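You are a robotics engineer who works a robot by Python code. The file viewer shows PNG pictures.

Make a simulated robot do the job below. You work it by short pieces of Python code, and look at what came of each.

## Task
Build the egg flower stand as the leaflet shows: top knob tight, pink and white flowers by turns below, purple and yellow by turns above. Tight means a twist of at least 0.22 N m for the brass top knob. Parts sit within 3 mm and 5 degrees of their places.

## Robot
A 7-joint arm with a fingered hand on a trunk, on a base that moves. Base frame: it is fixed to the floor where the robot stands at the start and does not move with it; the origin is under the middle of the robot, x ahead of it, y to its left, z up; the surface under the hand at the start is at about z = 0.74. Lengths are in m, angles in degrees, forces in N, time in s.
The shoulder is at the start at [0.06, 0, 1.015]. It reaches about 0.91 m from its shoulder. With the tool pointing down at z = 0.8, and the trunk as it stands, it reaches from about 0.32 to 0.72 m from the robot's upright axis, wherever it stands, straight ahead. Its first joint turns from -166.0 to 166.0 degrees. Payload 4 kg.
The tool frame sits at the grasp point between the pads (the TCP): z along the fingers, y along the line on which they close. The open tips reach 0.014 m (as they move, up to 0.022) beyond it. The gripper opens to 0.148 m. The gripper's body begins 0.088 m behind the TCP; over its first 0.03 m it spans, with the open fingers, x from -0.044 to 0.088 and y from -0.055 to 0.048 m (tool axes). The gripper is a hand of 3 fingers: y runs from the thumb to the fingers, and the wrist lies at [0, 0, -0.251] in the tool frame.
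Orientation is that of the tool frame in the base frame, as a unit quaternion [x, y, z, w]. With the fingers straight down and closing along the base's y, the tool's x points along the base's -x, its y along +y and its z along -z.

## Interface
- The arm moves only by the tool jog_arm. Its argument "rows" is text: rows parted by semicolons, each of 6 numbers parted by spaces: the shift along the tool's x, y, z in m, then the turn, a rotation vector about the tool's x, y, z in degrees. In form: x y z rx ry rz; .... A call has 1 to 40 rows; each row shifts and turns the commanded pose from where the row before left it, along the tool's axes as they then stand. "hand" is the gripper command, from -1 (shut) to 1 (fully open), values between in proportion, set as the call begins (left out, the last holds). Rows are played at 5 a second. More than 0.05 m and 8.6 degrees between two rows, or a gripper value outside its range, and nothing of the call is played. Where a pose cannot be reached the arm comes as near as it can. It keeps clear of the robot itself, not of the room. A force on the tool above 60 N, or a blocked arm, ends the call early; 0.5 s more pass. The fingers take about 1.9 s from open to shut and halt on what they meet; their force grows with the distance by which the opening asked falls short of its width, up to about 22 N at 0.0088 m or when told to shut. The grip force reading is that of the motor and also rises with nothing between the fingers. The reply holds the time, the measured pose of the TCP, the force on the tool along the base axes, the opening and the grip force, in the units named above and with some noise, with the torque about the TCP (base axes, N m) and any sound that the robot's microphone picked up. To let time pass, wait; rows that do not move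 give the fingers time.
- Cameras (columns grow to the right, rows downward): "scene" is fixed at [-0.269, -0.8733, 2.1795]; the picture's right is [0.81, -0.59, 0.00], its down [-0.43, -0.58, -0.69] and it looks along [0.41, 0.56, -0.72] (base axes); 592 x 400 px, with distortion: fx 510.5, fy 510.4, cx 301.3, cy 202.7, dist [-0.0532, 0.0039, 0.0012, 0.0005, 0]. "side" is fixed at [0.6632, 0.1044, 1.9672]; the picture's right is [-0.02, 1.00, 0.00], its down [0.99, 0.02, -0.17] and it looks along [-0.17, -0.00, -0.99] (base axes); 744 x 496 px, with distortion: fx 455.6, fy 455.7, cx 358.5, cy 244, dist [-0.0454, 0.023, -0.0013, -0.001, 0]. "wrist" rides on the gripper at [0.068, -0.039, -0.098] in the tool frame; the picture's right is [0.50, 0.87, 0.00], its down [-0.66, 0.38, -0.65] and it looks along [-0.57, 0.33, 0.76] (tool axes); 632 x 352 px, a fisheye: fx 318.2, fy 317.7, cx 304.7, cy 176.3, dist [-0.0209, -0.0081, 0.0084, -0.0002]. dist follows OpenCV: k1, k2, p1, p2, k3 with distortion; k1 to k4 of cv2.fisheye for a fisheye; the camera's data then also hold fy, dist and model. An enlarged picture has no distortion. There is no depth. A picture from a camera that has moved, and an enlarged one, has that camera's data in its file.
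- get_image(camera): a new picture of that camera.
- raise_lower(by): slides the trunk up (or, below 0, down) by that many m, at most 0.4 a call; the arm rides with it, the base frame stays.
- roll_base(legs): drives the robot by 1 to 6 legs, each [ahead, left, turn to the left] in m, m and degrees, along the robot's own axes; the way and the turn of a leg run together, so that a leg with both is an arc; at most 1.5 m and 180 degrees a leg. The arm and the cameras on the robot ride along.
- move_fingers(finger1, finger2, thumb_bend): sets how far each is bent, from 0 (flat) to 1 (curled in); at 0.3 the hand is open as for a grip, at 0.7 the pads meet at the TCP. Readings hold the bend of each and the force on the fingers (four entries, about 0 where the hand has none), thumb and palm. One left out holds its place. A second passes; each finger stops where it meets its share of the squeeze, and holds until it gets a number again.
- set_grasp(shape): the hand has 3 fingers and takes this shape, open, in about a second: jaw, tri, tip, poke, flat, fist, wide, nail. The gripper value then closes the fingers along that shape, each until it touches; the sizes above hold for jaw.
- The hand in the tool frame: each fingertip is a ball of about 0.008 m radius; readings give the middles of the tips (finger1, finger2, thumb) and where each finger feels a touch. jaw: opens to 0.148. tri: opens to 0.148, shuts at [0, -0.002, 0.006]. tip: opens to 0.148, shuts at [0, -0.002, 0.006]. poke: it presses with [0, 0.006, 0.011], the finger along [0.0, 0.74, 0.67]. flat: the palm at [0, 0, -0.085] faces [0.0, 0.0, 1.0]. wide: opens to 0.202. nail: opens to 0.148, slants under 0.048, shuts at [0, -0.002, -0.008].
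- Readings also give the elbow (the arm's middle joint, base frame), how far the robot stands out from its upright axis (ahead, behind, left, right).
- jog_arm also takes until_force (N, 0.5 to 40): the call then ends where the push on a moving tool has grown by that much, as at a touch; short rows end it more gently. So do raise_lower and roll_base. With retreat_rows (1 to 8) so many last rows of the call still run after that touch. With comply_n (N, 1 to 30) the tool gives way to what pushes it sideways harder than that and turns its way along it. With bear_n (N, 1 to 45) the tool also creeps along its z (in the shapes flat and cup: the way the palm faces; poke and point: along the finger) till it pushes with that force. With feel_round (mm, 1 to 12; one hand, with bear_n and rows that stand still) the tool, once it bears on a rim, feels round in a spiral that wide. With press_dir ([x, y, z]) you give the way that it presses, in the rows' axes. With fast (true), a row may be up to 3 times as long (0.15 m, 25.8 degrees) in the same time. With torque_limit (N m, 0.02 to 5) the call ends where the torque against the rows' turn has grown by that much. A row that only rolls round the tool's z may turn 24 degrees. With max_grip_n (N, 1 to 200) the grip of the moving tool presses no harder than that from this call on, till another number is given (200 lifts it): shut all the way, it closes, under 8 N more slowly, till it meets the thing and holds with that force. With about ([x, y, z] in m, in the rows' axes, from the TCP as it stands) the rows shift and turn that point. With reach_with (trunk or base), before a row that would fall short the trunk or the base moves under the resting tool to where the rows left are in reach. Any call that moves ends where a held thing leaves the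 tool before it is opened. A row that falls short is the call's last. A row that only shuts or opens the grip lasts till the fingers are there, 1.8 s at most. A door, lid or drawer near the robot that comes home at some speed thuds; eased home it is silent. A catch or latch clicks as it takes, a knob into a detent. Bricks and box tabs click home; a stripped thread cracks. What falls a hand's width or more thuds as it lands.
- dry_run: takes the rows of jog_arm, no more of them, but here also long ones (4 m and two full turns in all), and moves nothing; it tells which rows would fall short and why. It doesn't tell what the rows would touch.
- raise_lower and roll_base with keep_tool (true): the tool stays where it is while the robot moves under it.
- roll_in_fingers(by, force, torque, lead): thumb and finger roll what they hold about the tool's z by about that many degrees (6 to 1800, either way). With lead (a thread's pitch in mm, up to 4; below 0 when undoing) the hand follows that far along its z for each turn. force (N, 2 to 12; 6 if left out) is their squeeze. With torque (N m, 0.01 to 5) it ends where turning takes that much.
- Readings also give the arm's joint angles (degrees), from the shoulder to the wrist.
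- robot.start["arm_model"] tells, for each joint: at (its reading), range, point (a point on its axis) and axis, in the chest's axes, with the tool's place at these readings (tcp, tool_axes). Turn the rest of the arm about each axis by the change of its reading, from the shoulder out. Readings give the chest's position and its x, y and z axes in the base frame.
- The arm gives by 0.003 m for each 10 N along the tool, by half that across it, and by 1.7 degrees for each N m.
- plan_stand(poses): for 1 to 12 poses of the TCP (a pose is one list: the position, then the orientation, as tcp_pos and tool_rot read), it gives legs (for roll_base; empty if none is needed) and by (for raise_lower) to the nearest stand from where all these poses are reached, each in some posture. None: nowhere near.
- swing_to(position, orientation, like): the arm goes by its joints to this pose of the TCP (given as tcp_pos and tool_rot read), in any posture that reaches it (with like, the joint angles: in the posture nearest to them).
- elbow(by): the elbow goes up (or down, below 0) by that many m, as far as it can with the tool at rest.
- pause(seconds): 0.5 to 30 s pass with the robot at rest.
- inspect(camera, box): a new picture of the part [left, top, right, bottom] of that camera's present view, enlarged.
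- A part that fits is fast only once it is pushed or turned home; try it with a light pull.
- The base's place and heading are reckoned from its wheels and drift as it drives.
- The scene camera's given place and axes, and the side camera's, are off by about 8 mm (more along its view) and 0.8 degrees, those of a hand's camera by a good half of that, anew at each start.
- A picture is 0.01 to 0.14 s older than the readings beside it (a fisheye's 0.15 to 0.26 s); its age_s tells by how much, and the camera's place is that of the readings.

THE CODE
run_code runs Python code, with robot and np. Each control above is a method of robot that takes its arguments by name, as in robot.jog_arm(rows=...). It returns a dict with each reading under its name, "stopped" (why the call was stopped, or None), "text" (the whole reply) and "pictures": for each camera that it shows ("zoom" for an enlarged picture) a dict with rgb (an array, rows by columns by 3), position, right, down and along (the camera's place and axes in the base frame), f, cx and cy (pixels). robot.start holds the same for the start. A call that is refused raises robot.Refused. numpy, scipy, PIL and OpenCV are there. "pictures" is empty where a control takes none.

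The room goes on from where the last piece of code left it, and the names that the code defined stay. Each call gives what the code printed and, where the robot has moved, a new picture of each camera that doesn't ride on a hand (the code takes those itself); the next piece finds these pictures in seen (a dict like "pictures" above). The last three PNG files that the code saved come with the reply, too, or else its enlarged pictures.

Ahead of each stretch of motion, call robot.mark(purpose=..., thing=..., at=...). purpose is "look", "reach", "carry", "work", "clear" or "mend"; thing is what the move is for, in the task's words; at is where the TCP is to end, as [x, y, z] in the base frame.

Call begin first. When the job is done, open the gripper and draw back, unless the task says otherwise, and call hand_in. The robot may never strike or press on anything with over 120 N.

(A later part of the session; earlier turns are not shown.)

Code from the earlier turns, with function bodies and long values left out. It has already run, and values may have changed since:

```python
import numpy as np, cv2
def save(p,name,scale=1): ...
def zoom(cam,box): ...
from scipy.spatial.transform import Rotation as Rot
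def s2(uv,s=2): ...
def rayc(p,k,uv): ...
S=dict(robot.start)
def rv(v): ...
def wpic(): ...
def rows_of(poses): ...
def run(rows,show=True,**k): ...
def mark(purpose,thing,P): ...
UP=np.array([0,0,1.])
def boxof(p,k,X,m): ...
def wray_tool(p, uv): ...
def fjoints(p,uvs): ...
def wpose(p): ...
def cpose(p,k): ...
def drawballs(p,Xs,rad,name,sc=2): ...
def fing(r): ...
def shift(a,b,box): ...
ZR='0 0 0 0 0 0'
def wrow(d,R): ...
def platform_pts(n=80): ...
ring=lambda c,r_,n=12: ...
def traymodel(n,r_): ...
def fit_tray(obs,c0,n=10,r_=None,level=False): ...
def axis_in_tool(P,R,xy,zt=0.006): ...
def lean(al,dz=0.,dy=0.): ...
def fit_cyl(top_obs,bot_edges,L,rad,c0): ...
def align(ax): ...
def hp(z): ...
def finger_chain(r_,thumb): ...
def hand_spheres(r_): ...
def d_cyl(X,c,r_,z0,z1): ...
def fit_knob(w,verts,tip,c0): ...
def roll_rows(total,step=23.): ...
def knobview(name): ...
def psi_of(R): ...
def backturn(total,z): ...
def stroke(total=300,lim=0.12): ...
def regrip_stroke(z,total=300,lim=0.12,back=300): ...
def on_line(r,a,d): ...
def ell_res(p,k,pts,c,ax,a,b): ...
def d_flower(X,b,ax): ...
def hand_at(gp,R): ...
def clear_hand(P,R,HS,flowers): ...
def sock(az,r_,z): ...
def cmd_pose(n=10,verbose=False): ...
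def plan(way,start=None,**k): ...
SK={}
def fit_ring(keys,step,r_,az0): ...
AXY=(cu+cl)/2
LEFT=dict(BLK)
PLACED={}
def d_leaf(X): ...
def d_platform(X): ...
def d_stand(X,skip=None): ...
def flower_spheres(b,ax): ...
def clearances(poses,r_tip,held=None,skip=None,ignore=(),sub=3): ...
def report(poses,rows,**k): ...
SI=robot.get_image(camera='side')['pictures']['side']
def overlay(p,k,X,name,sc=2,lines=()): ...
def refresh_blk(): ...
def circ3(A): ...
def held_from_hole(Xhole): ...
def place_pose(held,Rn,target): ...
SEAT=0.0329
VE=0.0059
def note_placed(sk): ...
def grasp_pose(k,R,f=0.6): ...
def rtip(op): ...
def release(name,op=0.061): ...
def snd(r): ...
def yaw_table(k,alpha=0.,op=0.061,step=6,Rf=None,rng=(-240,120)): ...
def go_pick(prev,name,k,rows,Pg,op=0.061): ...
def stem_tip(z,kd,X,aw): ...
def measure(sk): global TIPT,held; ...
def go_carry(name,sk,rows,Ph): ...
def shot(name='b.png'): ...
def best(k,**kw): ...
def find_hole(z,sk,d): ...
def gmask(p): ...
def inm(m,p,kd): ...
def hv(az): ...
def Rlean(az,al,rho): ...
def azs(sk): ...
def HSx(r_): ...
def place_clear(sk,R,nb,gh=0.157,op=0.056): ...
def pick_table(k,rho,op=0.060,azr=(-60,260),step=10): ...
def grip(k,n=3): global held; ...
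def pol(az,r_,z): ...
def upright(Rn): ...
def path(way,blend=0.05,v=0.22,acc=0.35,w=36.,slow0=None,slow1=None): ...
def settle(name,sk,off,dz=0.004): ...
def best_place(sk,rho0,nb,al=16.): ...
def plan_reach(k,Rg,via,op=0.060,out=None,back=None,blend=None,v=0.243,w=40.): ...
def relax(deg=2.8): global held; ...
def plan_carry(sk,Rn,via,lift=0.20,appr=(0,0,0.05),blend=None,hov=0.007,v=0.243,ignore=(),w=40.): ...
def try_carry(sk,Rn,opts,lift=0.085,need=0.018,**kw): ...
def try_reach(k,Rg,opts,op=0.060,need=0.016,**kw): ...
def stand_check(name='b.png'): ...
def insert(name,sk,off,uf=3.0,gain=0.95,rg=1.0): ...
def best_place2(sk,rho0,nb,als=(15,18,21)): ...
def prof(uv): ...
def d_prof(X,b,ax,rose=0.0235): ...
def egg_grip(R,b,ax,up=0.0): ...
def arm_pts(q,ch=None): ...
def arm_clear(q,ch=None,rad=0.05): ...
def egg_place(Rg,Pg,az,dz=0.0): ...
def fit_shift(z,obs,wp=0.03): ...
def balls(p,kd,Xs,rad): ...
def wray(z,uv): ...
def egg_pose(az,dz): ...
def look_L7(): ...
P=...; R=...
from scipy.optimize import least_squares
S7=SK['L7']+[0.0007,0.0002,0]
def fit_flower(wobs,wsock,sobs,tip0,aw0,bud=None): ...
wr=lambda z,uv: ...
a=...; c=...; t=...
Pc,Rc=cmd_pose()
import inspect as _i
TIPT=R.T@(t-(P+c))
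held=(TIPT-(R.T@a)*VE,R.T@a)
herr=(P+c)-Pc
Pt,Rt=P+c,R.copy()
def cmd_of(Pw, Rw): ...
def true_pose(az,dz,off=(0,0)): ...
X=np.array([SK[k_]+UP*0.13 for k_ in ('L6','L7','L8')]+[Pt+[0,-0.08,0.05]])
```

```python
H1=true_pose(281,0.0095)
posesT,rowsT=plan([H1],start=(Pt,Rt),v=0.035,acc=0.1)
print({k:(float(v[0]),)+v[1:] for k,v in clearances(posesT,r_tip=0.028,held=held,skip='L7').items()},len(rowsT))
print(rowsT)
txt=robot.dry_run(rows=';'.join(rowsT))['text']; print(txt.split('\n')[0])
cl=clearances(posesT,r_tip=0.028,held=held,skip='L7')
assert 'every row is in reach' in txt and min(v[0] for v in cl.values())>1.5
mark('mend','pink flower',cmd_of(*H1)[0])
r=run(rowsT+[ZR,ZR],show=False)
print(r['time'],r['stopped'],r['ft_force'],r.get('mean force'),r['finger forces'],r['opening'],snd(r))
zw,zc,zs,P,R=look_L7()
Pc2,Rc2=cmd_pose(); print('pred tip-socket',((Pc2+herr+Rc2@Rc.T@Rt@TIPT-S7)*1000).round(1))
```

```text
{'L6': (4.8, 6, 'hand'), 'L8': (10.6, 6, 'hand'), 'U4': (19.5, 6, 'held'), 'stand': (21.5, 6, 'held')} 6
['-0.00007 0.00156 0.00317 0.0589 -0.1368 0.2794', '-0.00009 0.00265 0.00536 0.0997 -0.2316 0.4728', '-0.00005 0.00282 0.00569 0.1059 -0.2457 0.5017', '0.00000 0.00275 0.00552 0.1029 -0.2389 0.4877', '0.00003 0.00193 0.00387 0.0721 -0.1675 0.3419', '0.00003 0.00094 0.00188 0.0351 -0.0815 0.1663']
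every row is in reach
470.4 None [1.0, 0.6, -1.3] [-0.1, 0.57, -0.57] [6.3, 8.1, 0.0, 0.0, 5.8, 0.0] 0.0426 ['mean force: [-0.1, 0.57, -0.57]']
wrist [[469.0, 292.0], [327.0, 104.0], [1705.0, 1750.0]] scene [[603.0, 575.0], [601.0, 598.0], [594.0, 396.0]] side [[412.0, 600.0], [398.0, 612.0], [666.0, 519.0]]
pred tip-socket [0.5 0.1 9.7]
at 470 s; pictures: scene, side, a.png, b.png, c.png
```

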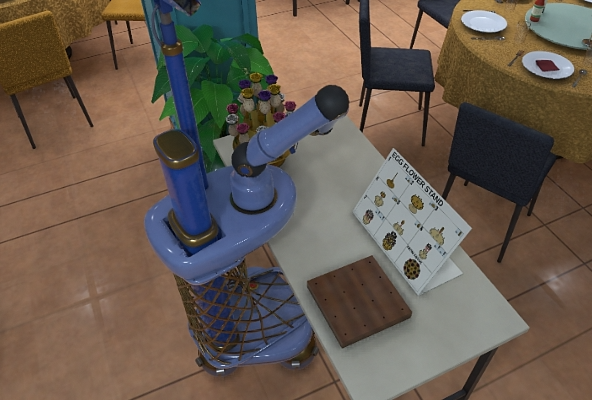

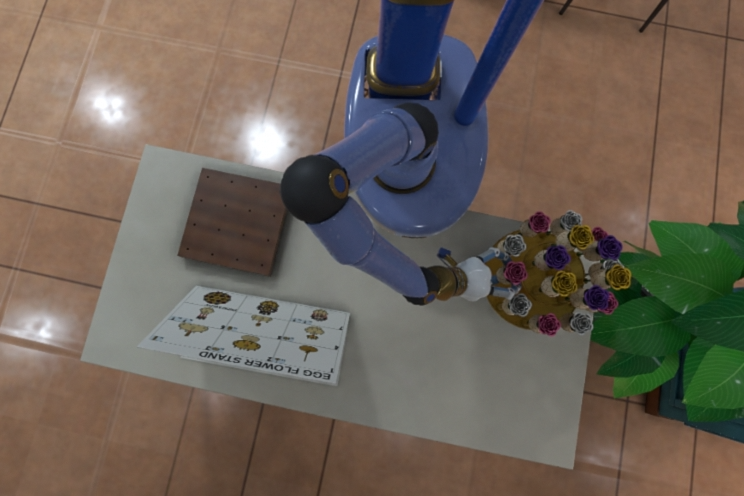

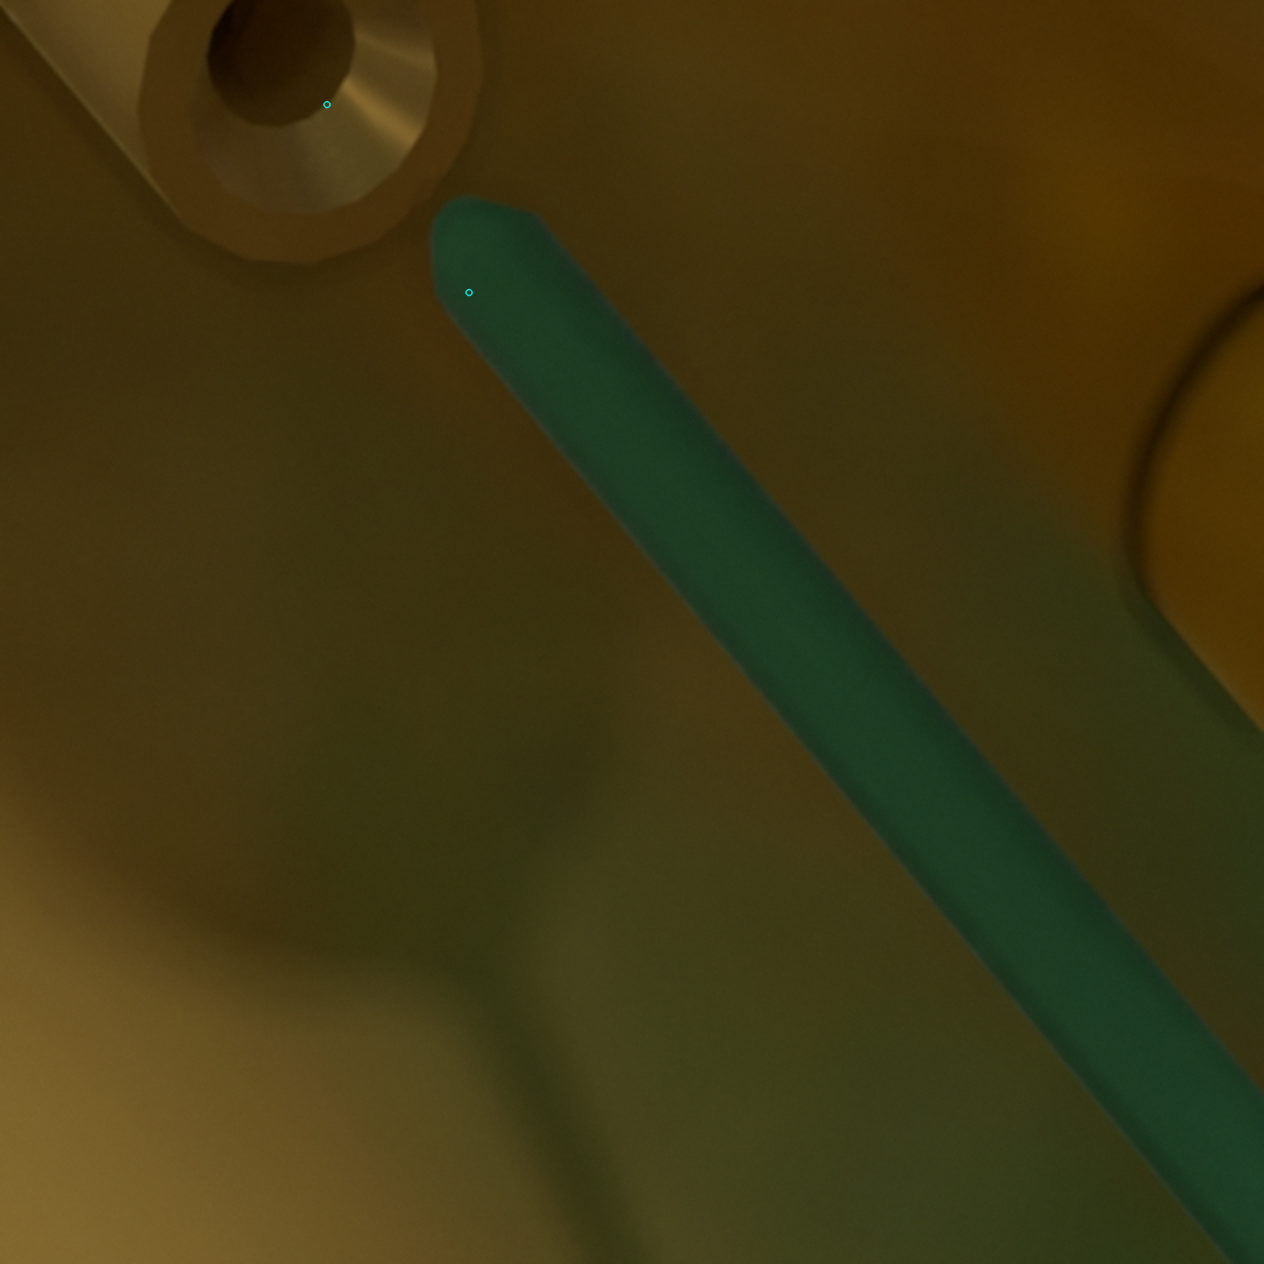

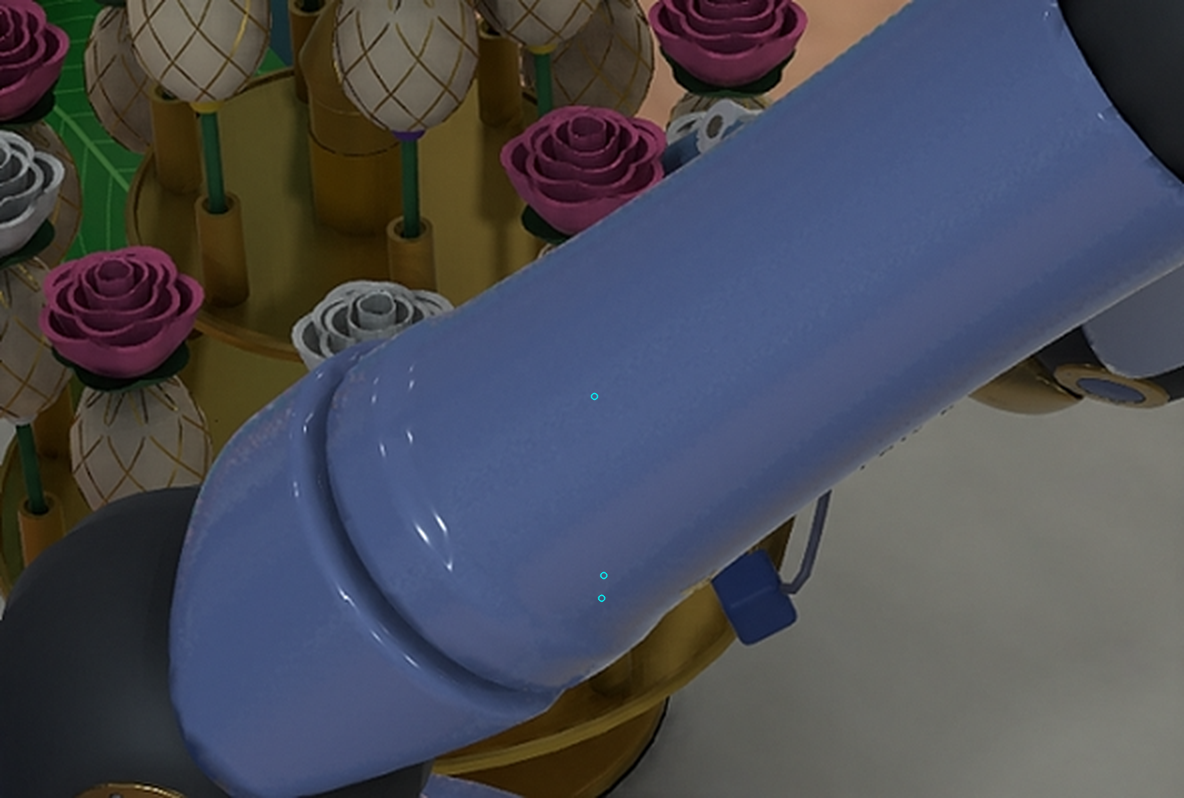

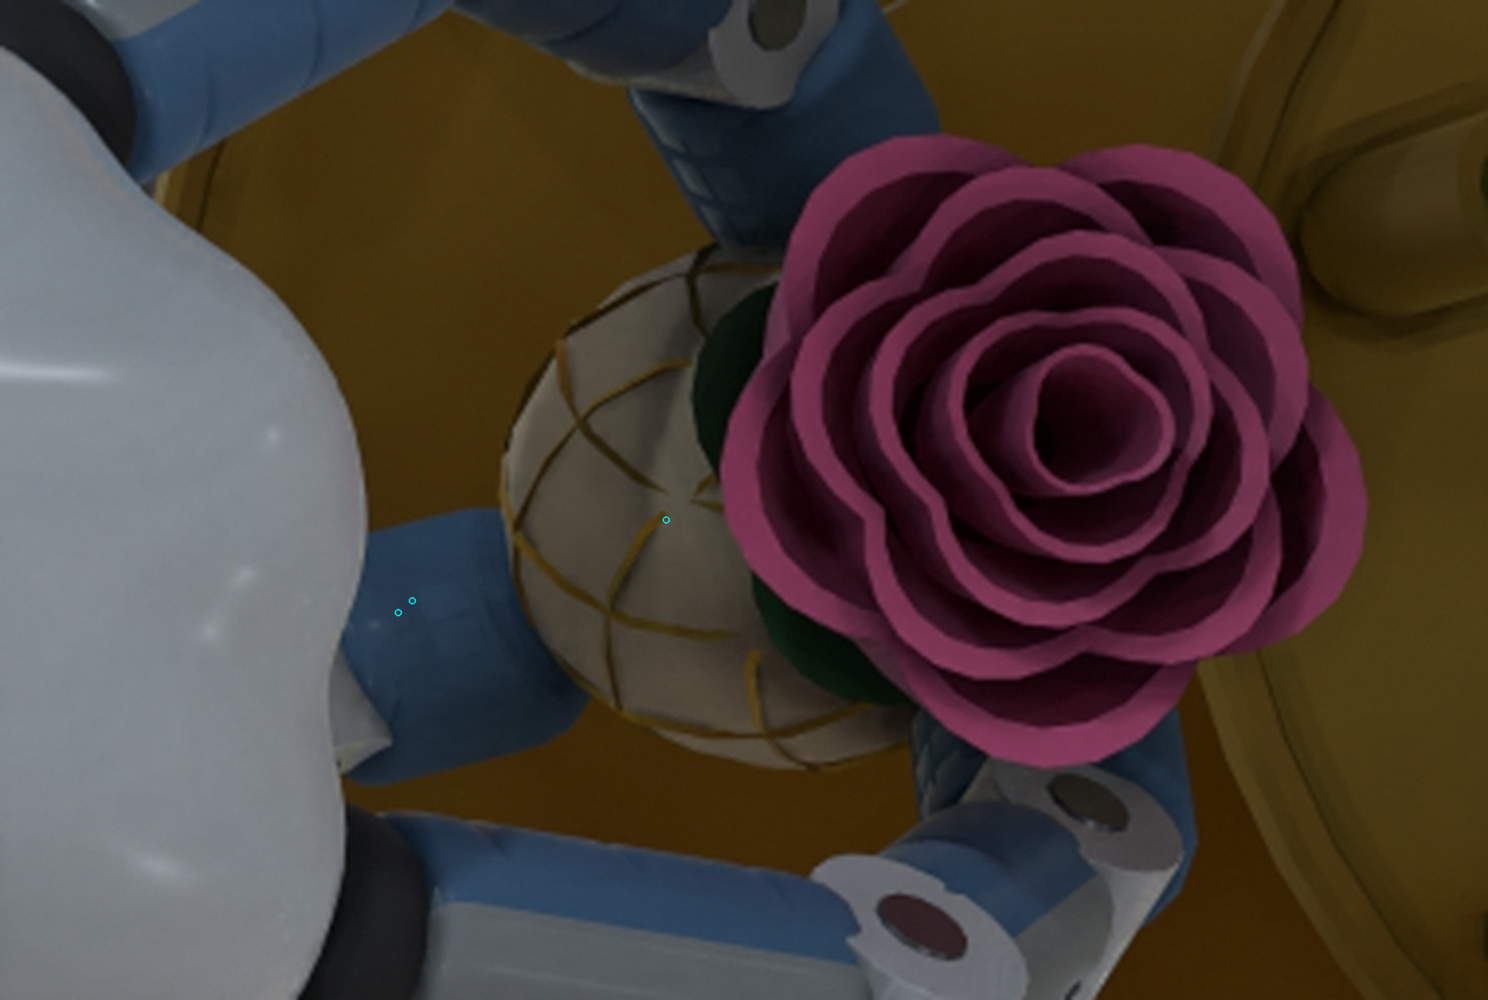

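```python
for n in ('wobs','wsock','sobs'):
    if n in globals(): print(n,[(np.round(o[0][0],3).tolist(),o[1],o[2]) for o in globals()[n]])
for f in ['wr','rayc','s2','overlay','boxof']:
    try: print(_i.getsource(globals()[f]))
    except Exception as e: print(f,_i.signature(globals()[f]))
zw2=zoom('wrist',[140,0,420,260]); save(zw2,'a.png',1); print(zw2['rgb'].shape)
```

```text
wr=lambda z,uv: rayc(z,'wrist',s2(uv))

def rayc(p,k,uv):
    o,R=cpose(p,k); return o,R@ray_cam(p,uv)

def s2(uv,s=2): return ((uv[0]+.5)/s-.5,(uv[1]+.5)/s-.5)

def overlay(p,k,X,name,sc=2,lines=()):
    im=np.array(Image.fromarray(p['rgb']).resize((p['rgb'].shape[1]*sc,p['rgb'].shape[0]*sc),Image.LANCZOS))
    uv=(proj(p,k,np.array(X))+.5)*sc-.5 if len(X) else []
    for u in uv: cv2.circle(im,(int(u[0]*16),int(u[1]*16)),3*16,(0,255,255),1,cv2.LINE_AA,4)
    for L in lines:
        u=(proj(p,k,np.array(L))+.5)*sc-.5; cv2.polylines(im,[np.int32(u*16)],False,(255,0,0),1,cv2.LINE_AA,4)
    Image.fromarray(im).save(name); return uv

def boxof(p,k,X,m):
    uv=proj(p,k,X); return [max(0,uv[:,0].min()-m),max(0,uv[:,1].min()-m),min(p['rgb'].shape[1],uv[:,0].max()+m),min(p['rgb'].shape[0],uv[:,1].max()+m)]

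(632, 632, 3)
at 470 s; pictures: a.png
```

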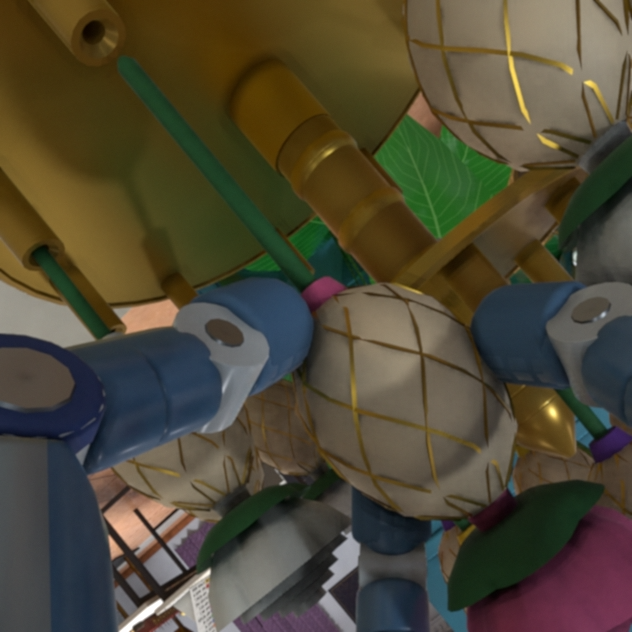

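```python
rs=rayc(zs,'side',s2((1096,420))); rc_=rayc(zc,'scene',s2((587,118)))
def tri2(rays):
    A_=np.zeros((3,3));b_=np.zeros(3)
    for o,d in rays:
        Mx=np.eye(3)-np.outer(d,d); A_+=Mx; b_+=Mx@o
    X=np.linalg.solve(A_,b_); return X,[np.linalg.norm(np.cross(X-o,d)) for o,d in rays]
bud,e=tri2([rs,rc_]); tip0=P+R@TIPT; aw0=R@held[1]
print('bud',bud,e,'bud-S7',((bud-S7)*1000).round(1),'tip0-S7',((tip0-S7)*1000).round(1),'lean0',np.degrees(aw0[:2]))
sb=np.linalg.norm(bud-tip0); print('s bud',sb)
# socket ring fit in the wrist picture
ring=[(139,110),(148,45),(160,180),(182,218),(240,256),(300,264),(375,243),(440,186),(474,120),(484,60),(476,5)]
rays=[wr(zw,u) for u in ring]
def fr(x):
    return [ (np.linalg.norm((o+d*((x[2]-o[2])/d[2]))[:2]-x[:2])-0.007)*1000 for o,d in rays]
o_=least_squares(fr,S7,x_scale=1e-3); print('socket by ring size',((o_.x-S7)*1000).round(1),np.round(o_.fun,2))
def fr2(x):
    return [ (np.linalg.norm((o+d*((S7[2]+0.001-o[2])/d[2]))[:2]-x[:2])-x[2])*1000 for o,d in rays]
o2=least_squares(fr2,np.r_[S7[:2],0.007],x_scale=1e-3); print('socket at known height',((o2.x[:2]-S7[:2])*1000).round(1),o2.x[2],np.round(o2.fun,2))
o_cam=rays[0][0]; sc_=np.r_[o2.x[:2],S7[2]+0.001]; dsock=(sc_-o_cam)/np.linalg.norm(sc_-o_cam); print('view dir',dsock,'dist',np.linalg.norm(sc_-o_cam))
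# stem axis plane
r1=wr(zw,(488,253)); r2=wr(zw,(1246,1181)); r3=rayc(zw2,'wrist',(306,280))
for nm,rr_ in (('r1',r1),('r2',r2),('r3',r3)):
    o,d=rr_; w0=o-tip0; bb=d@aw0; s_=(w0@aw0-bb*(w0@d))/(1-bb*bb); print(nm,'s',round(s_,4),'miss',round(np.cross(d,aw0)@w0/np.linalg.norm(np.cross(d,aw0))*1000,2))
```

```text
bud [0.54665927 0.43402627 1.03638682] [np.float64(0.0001959379400142349), np.float64(0.00019593794001422212)] bud-S7 [  2.   -2.1 183.4] tip0-S7 [-0.7 -2.1 10.6] lean0 [-0.24680115  0.00360695]
s bud 0.17276476736788998
socket by ring size [-0.5  0.7 -1.4] [ 0.03  0.09 -0.15 -0.03  0.    0.03  0.08  0.02 -0.04 -0.03 -0.01]
socket at known height [-1.2 -1.9] 0.006858388473087955 [ 0.04  0.09 -0.15 -0.03  0.    0.03  0.08  0.02 -0.04 -0.03 -0.01]
view dir [ 0.18686436  0.71394737 -0.67480432] dist 0.17507957368201843
r1 s -0.0006 miss -1.47
r2 s 0.0443 miss -0.46
r3 s 0.0652 miss -0.65
at 470 s; pictures: none, as the robot has not moved
```

```python
def fit2():
    e1=np.cross(aw0,[1,0,0]);e1/=np.linalg.norm(e1);e2=np.cross(aw0,e1)
    def un(x): a_=aw0+x[3]*e1+x[4]*e2; return tip0+x[:3],a_/np.linalg.norm(a_),x[5:8]
    def rr(ray,X,s): o,d=ray; v=X-o; return (v-d*(v@d))/s
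    def f(x):
        t_,a_,c_=un(x); r=[]
        r.append(rr((r1[0]+c_,r1[1]),t_,0.0003))
        r.append(rr((r2[0]+c_,r2[1]),t_+a_*(0.0443+x[8]),0.0003))
        r.append(rr((r3[0]+c_,r3[1]),t_+a_*(0.0652+x[9]),0.0006))
        r.append(rr((o_cam+c_,dsock),S7,0.0004))
        r.append(rr(rs,t_+a_*(0.1735+x[10]),0.0008)); r.append(rr(rc_,t_+a_*(0.1735+x[10]),0.001)); r.append([x[10]/0.002])
        egg=t_+a_*0.0996-c_; r.append((egg-(tip0+aw0*0.0996))/0.0012); r.append(c_/0.003); r.append(x[3:5]/0.02)
        return np.concatenate(r)
    o=least_squares(f,np.zeros(11),x_scale=1e-3); t_,a_,c_=un(o.x); sd=np.sqrt(np.diag(np.linalg.inv(o.jac.T@o.jac)))
    print('chi2',round(2*o.cost,1),'hand err',(c_*1000).round(1),'tip-socket',((t_-S7)*1000).round(1),'sd',(sd[:3]*1000).round(1),'lean',np.degrees(a_[:2]).round(1),'sd',np.degrees(sd[3:5]).round(1))
    return t_,a_,c_
t,a,c=fit2()
```

```text
chi2 3.2 hand err [1.  0.6 0.2] tip-socket [-1.2 -1.5 10.5] sd [0.7 1.8 1.6] lean [ 1.  -0.2] sd [0.5 0.3]
at 470 s; pictures: none, as the robot has not moved
```

```python
off=np.array([-0.0010,-0.0007,0.0098])
Pc,Rc=cmd_pose(); TIPT=R.T@(t-(P+c)); held=(TIPT-(R.T@a)*VE,R.T@a)
dv=Rot.from_matrix(align(a)).as_rotvec()*0.7; tot=off[2]+SEAT; cc=-np.r_[off[:2],0]
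tipc=Pc+Rc@TIPT
fz=[(0.7,0.0025,0.0),(1,0.0065,0.1)]; z0=0.0065; left=tot-z0-0.004; n=int(np.ceil(left/0.005))
fz+=[(1,z0+left*(i+1)/n,min(1,0.1+0.25*(i+1))) for i in range(n)]+[(1,tot-0.004+0.003*(i+1),1) for i in range(3)]
ps=[(Pc,Rc)]
for f_,dz,g_ in fz:
    Rn=rv(UP*np.radians(-2.7*g_))@rv(dv*f_)@Rc; ps.append((tipc+cc*f_-[0,0,dz]-Rn@TIPT,Rn))
shift=(S7+off)-tipc
print({k:(float(v[0]),)+v[1:] for k,v in clearances([(p+shift,r_) for p,r_ in ps[:-1]],r_tip=0.028,skip='L7').items()})
rows=rows_of(ps); txt=robot.dry_run(rows=';'.join(rows))['text']; print(len(rows),txt.split('\n')[0]); assert 'every row is in reach' in txt
mark('mend','pink flower',ps[-1][0]+[0,0,0.005]); r=run(rows,show=False,until_force=3.0)
P2,R2_=cmd_pose(); d=P2+R2_@TIPT-tipc+off
print('t',r['time'],r['stopped'],'| F',r['ft_force'],'tip centre vs socket top mm',(d*1000).round(1),r['finger forces'],r['opening'],snd(r))
save(zoom('wrist',[140,0,420,260]),'a.png',2)
X=np.array([SK[k_]+UP*0.13 for k_ in ('L6','L7','L8')]+[Pt+[0,-0.05,0.03]])
save(zoom('side',boxof(SI,'side',X,22)),'c.png',2)
```

```text
{'L8': (3.3, 7, 'hand'), 'L6': (3.4, 2, 'hand'), 'stand': (22.5, 9, 'hand')}
12 every row is in reach
t 473.4 stopped in row 12: the force on the tool changed by as much as was asked; the commanded pose now lies on the row's line, as far along as the tool got | F [0.1, 0.3, 0.0] tip centre vs socket top mm [  0.3  -0.1 -33.9] [6.8, 7.7, 0.0, 0.0, 5.3, 0.0] 0.0429 []
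at 473 s; pictures: scene, side, a.png, c.png
```

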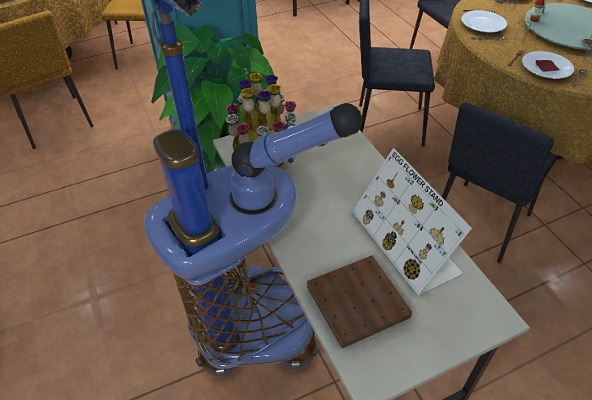

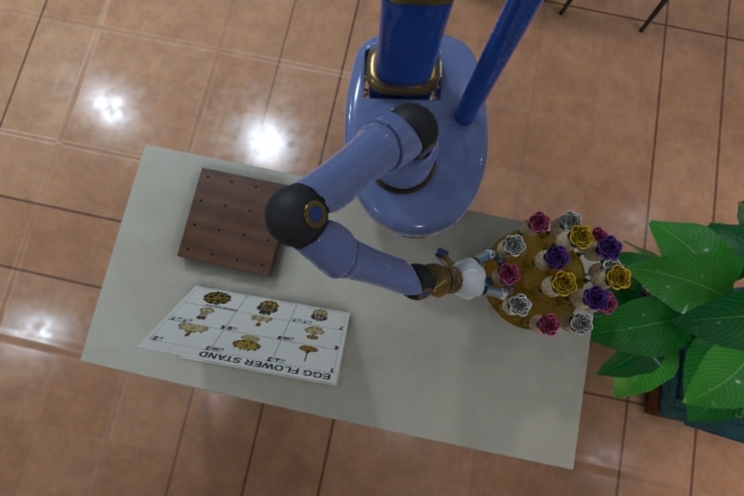

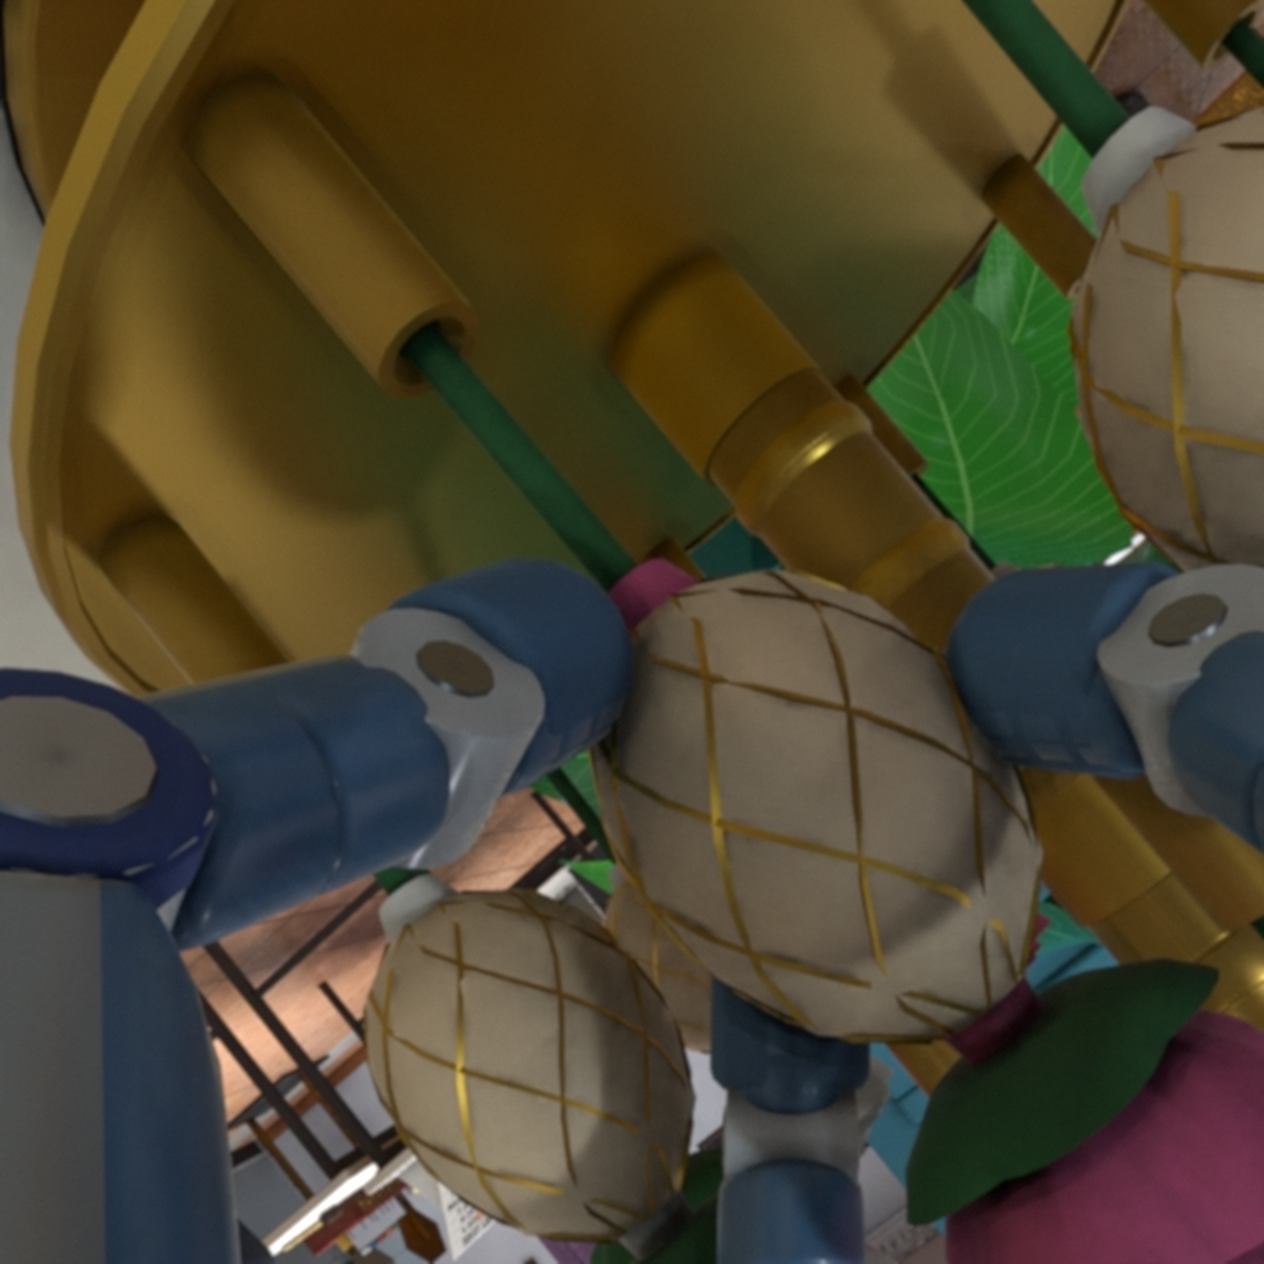

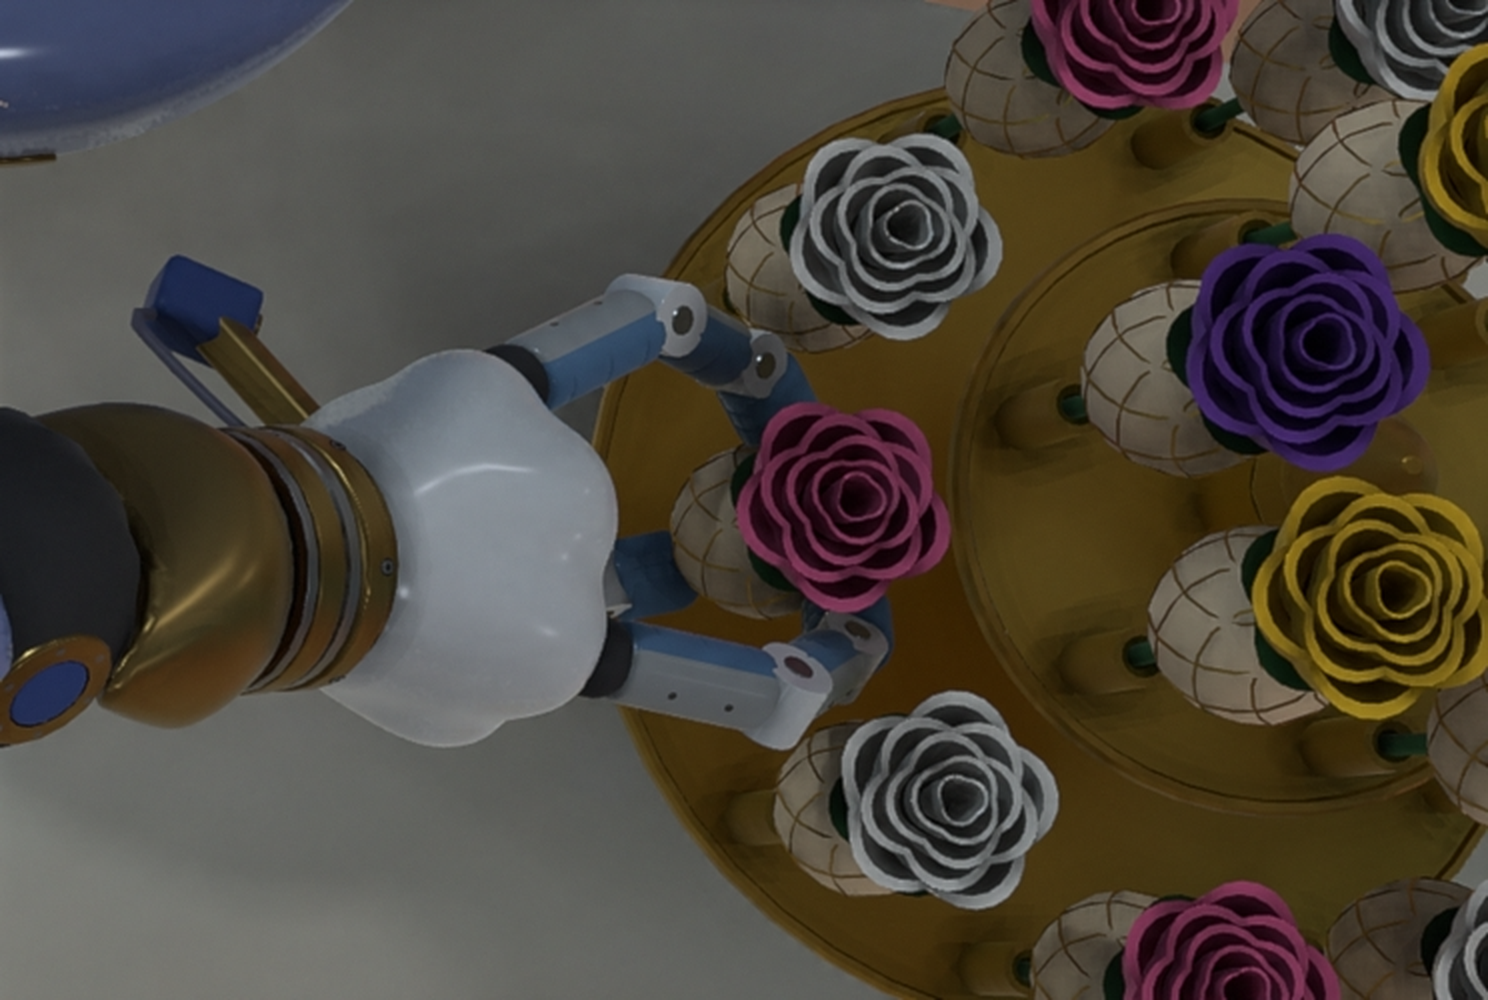

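```python
Pc,Rc=cmd_pose(); shift=(S7+d)-(Pc+Rc@TIPT); print(shift*1000)
PLACED['L7']=(S7+[0,0,-SEAT-VE],UP.copy())
print(list(LEFT.keys()))
Ps=Pc+shift
res=[]
for rt in (0.032,0.034,0.036,0.038):
  for az in (272,278,284):
    for up in (-0.3,0,0.2,0.5):
        dd=hv(az)+np.array([0,0,up]); dd/=np.linalg.norm(dd)
        ps=[(Ps+dd*s_,Rc) for s_ in np.linspace(0,0.07,8)]
        cl=clearances(ps,r_tip=rt,skip='L7'); res.append((min(v[0] for v in cl.values()),rt,az,up,{k:(float(v[0]),v[1]) for k,v in list(cl.items())[:4]}))
for x in sorted(res,key=lambda x:-x[0])[:14]: print(x)
```

```text
[ 1.98625964  1.54019467 -1.21426946]
[]
(np.float64(3.8), 0.036, 278, 0.5, {'L7': (3.8, 1), 'L8': (3.8, 1), 'L6': (7.8, 1), 'stand': (23.7, 1)})
(np.float64(3.6), 0.036, 284, 0.2, {'L7': (3.6, 1), 'L8': (4.0, 1), 'L6': (8.0, 1), 'stand': (24.0, 1)})
(np.float64(3.6), 0.036, 284, 0.5, {'L8': (3.6, 1), 'L7': (4.0, 1), 'L6': (7.9, 1), 'stand': (23.7, 1)})
(np.float64(3.6), 0.038, 278, 0, {'L8': (3.6, 1), 'L7': (3.8, 2), 'L6': (6.6, 1), 'stand': (23.6, 1)})
(np.float64(3.6), 0.038, 284, -0.3, {'L8': (3.6, 1), 'L7': (3.9, 2), 'L6': (6.5, 1), 'stand': (23.5, 1)})
(np.float64(3.5), 0.038, 272, 0.2, {'L7': (3.5, 2), 'L8': (3.6, 1), 'L6': (6.4, 1), 'robot': (21.1, 7)})
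(np.float64(3.4), 0.038, 278, 0.2, {'L8': (3.4, 1), 'L7': (4.7, 1), 'L6': (6.7, 1), 'stand': (23.6, 1)})
(np.float64(3.4), 0.038, 284, 0, {'L8': (3.4, 1), 'L7': (5.0, 1), 'L6': (6.8, 1), 'stand': (23.7, 1)})
(np.float64(3.1), 0.036, 272, 0.5, {'L7': (3.1, 1), 'L8': (4.1, 1), 'L6': (7.5, 1), 'robot': (21.1, 7)})
(np.float64(3.1), 0.036, 284, 0, {'L7': (3.1, 1), 'L8': (4.3, 1), 'L6': (7.9, 1), 'stand': (24.1, 1)})
(np.float64(3.1), 0.038, 272, 0.5, {'L8': (3.1, 1), 'L7': (4.7, 3), 'L6': (6.5, 1), 'robot': (21.1, 7)})
(np.float64(3.1), 0.038, 284, 0.2, {'L8': (3.1, 1), 'L7': (5.5, 1), 'L6': (6.9, 1), 'stand': (23.6, 1)})
(np.float64(2.9), 0.036, 278, 0.2, {'L7': (2.9, 1), 'L8': (4.3, 1), 'L6': (7.8, 1), 'stand': (24.0, 1)})
(np.float64(2.9), 0.038, 278, 0.5, {'L8': (2.9, 1), 'L7': (5.7, 1), 'L6': (6.7, 1), 'stand': (23.3, 1)})
at 473 s; pictures: scene, side
```

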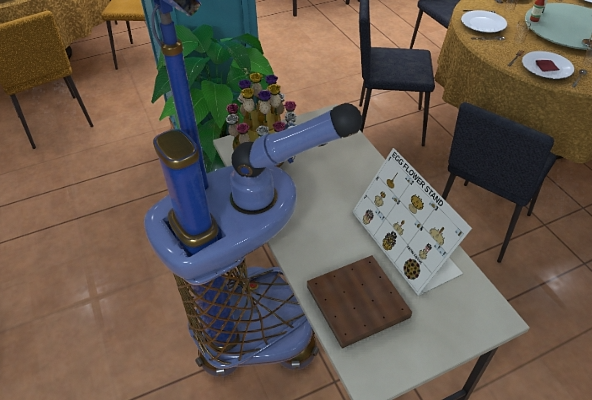

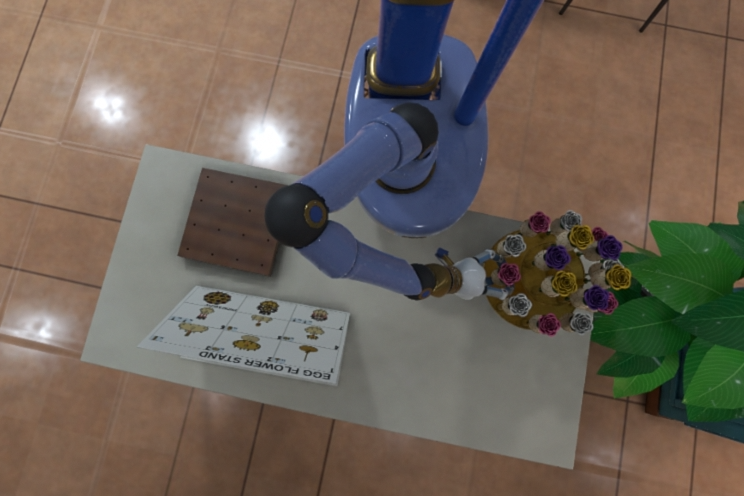

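```python
dd=hv(281)+np.array([0,0,0.35]); dd/=np.linalg.norm(dd)
E1=(Pc+dd*0.065,Rc)
posesA,rowsA=plan([E1],start=(Pc,Rc),v=0.07,acc=0.15)
print({k:(float(v[0]),)+v[1:] for k,v in clearances([(p+shift,r_) for p,r_ in posesA],r_tip=0.0365,skip='L7').items()})
txt=robot.dry_run(rows=';'.join(rowsA))['text']; print(len(rowsA),txt.split('\n')[0]); assert 'every row is in reach' in txt
r=release('pink flower',0.057); print(r['fingertips'])
tips=np.array(r['fingertips']); rad=np.linalg.norm(tips[:,:2],axis=1); print(rad)
assert rad.min()>0.0335 and max(r['finger forces'])<1.0
mark('clear','pink flower',E1[0]); r=run(rowsA,show=False)
print(r['time'],r['stopped'],r['ft_force'],r['finger forces'],snd(r))
save(wpic(),'a.png',2)
X=np.array([SK[k_]+UP*0.13 for k_ in ('L6','L7','L8')]+[Pt+[0,-0.05,0.03]])
save(zoom('side',boxof(SI,'side',X,22)),'c.png',2)
```

```text
{'L8': (2.9, 1, 'hand'), 'L7': (4.2, 2, 'hand'), 'L6': (6.3, 1, 'hand'), 'stand': (22.2, 1, 'hand'), 'robot': (29.0, 4, 'hand')}
7 every row is in reach
released: open 0.0572 [0.1, 0.0, 0.0, 0.0, 0.1, 0.0] None ['mean force: [0.02, 0.15, 0.06]']
[[0.0313, 0.0184, 0.0061], [-0.0312, 0.0176, 0.006], [-0.0004, -0.0363, 0.0051]]
[0.03630771 0.03582178 0.0363022 ]
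476.4 None [-0.7, 0.4, -1.2] [0.0, 0.1, 0.1, 0.0, 0.0, 0.0] []
at 476 s; pictures: scene, side, a.png, c.png
```

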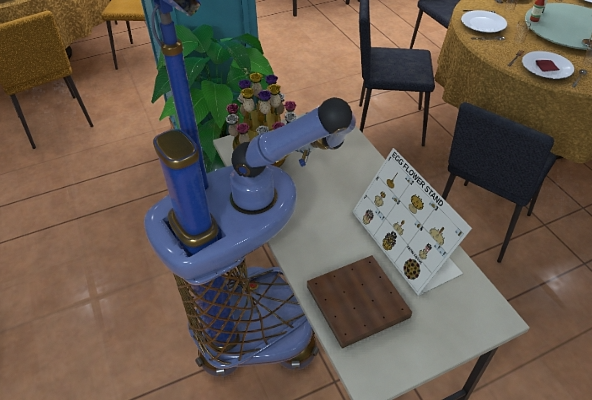

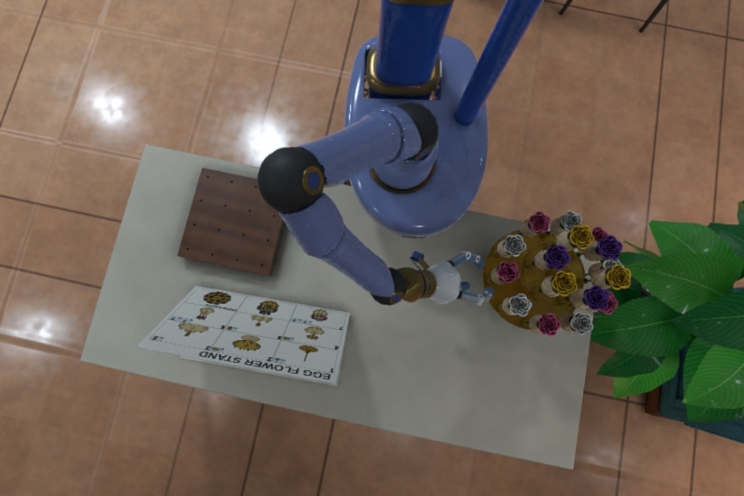

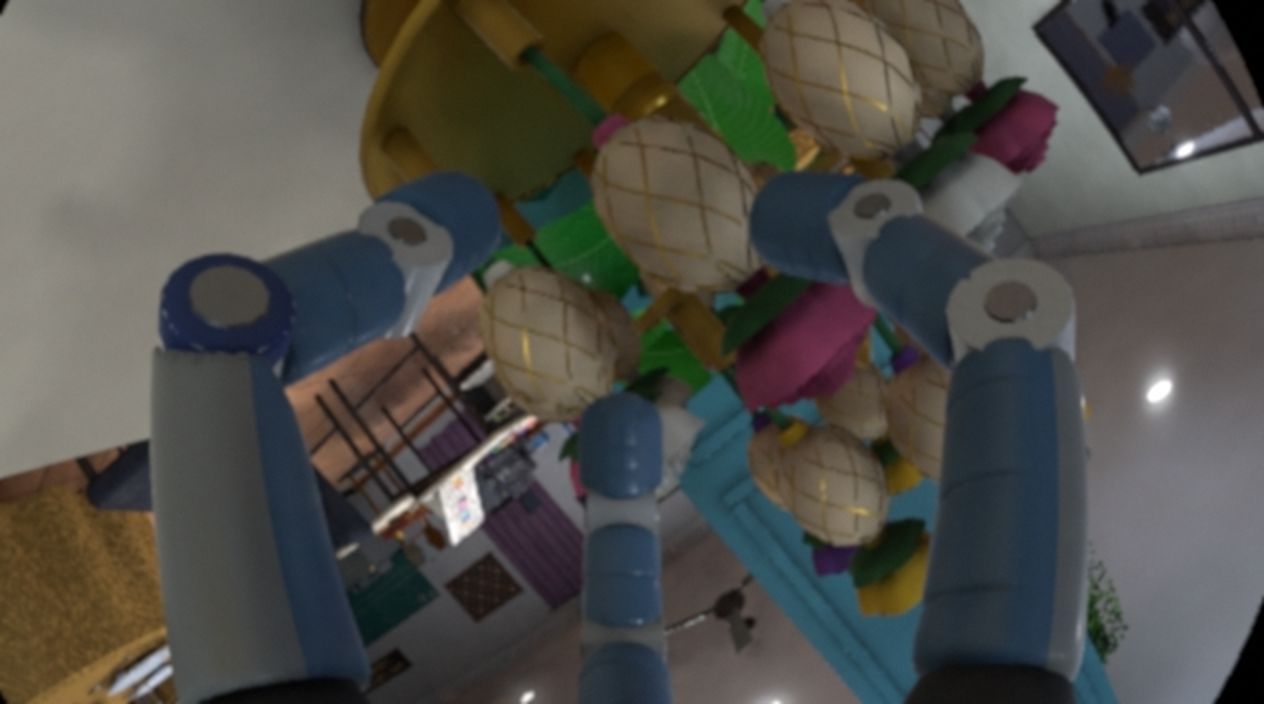

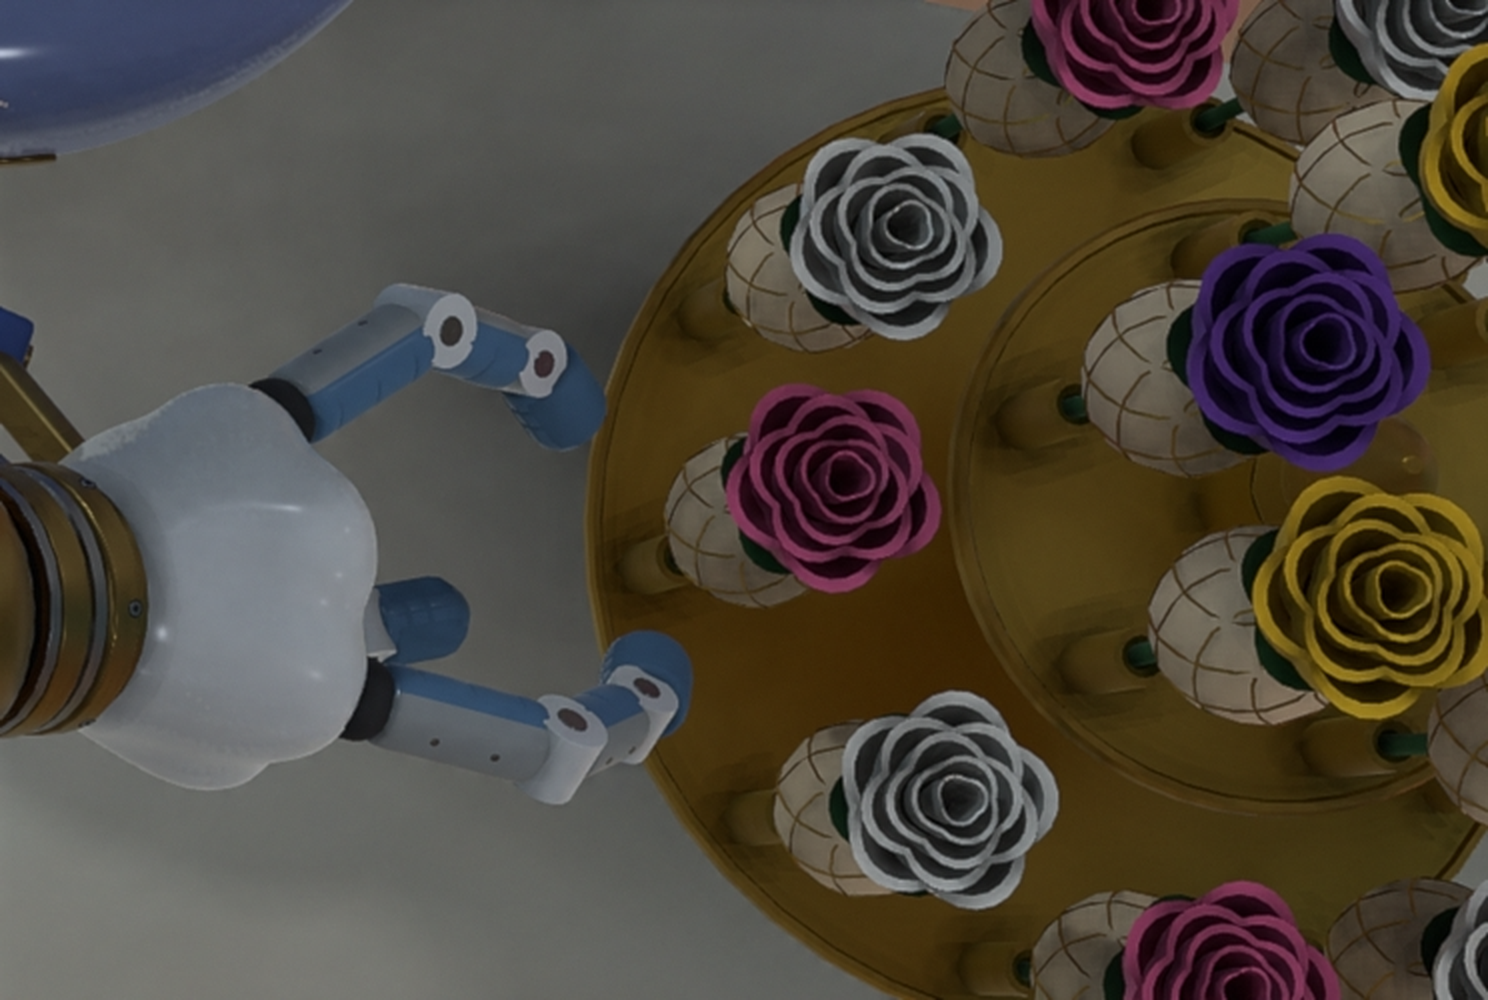

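```python
Pc,Rc=cmd_pose(); print(Pc)
ok=None
for dvec,tilt,azr in (([0.045,-0.10,0.10],20,10),([0.04,-0.09,0.09],10,10),([0.04,-0.08,0.08],0,0),([0.05,-0.06,0.08],0,10)):
    ax_=np.cross(-Rc[:,2],UP); ax_/=np.linalg.norm(ax_)
    Rn=rv(UP*np.radians(azr))@rv(ax_*np.radians(tilt))@Rc
    poses,rows=plan([(Pc+np.array(dvec),Rn)],start=(Pc,Rc),v=0.14,acc=0.35)
    c1=clearances(poses[:3],r_tip=0.05); c2=clearances(poses[2:],r_tip=0.082)
    txt=robot.dry_run(rows=';'.join(rows))['text']
    print(dvec,len(rows),{k:float(v[0]) for k,v in c1.items()},{k:(float(v[0]),v[1]) for k,v in c2.items()},txt.split('\n')[0][:120])
    if ok is None and 'every row is in reach' in txt and min([v[0] for v in c1.values()]+[v[0] for v in c2.values()]+[99])>12: ok=(poses,rows)
assert ok
mark('clear','egg flower stand',ok[0][-1][0]); r=run(ok[1],show=False,hand=1.0)
print(r['time'],r['stopped'],r['ft_force'],r['opening'],r['tcp_pos'],snd(r))
shot('b.png')
X=np.array([SK[k_]+UP*h for k_ in SK for h in (0,0.15)]); zs=zoom('side',boxof(SI,'side',X,16)); save(zs,'c.png',2)
save(wpic(),'a.png',2)
```

```text
[0.55568382 0.36957189 0.94162004]
[0.045, -0.1, 0.1] 8 {'L7': 29.1, 'robot': 29.6} {} every row is in reach
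[0.04, -0.09, 0.09] 7 {'L7': 29.2, 'robot': 29.8} {} every row is in reach
[0.04, -0.08, 0.08] 7 {'robot': 29.3, 'L7': 29.3} {} every row is in reach
[0.05, -0.06, 0.08] 7 {'L7': 29.0} {} every row is in reach
478.4 None [0.0, 1.2, -0.3] 0.1468 [0.5998, 0.2636, 1.0429] []
at 478 s; pictures: scene, side, b.png, c.png, a.png
```

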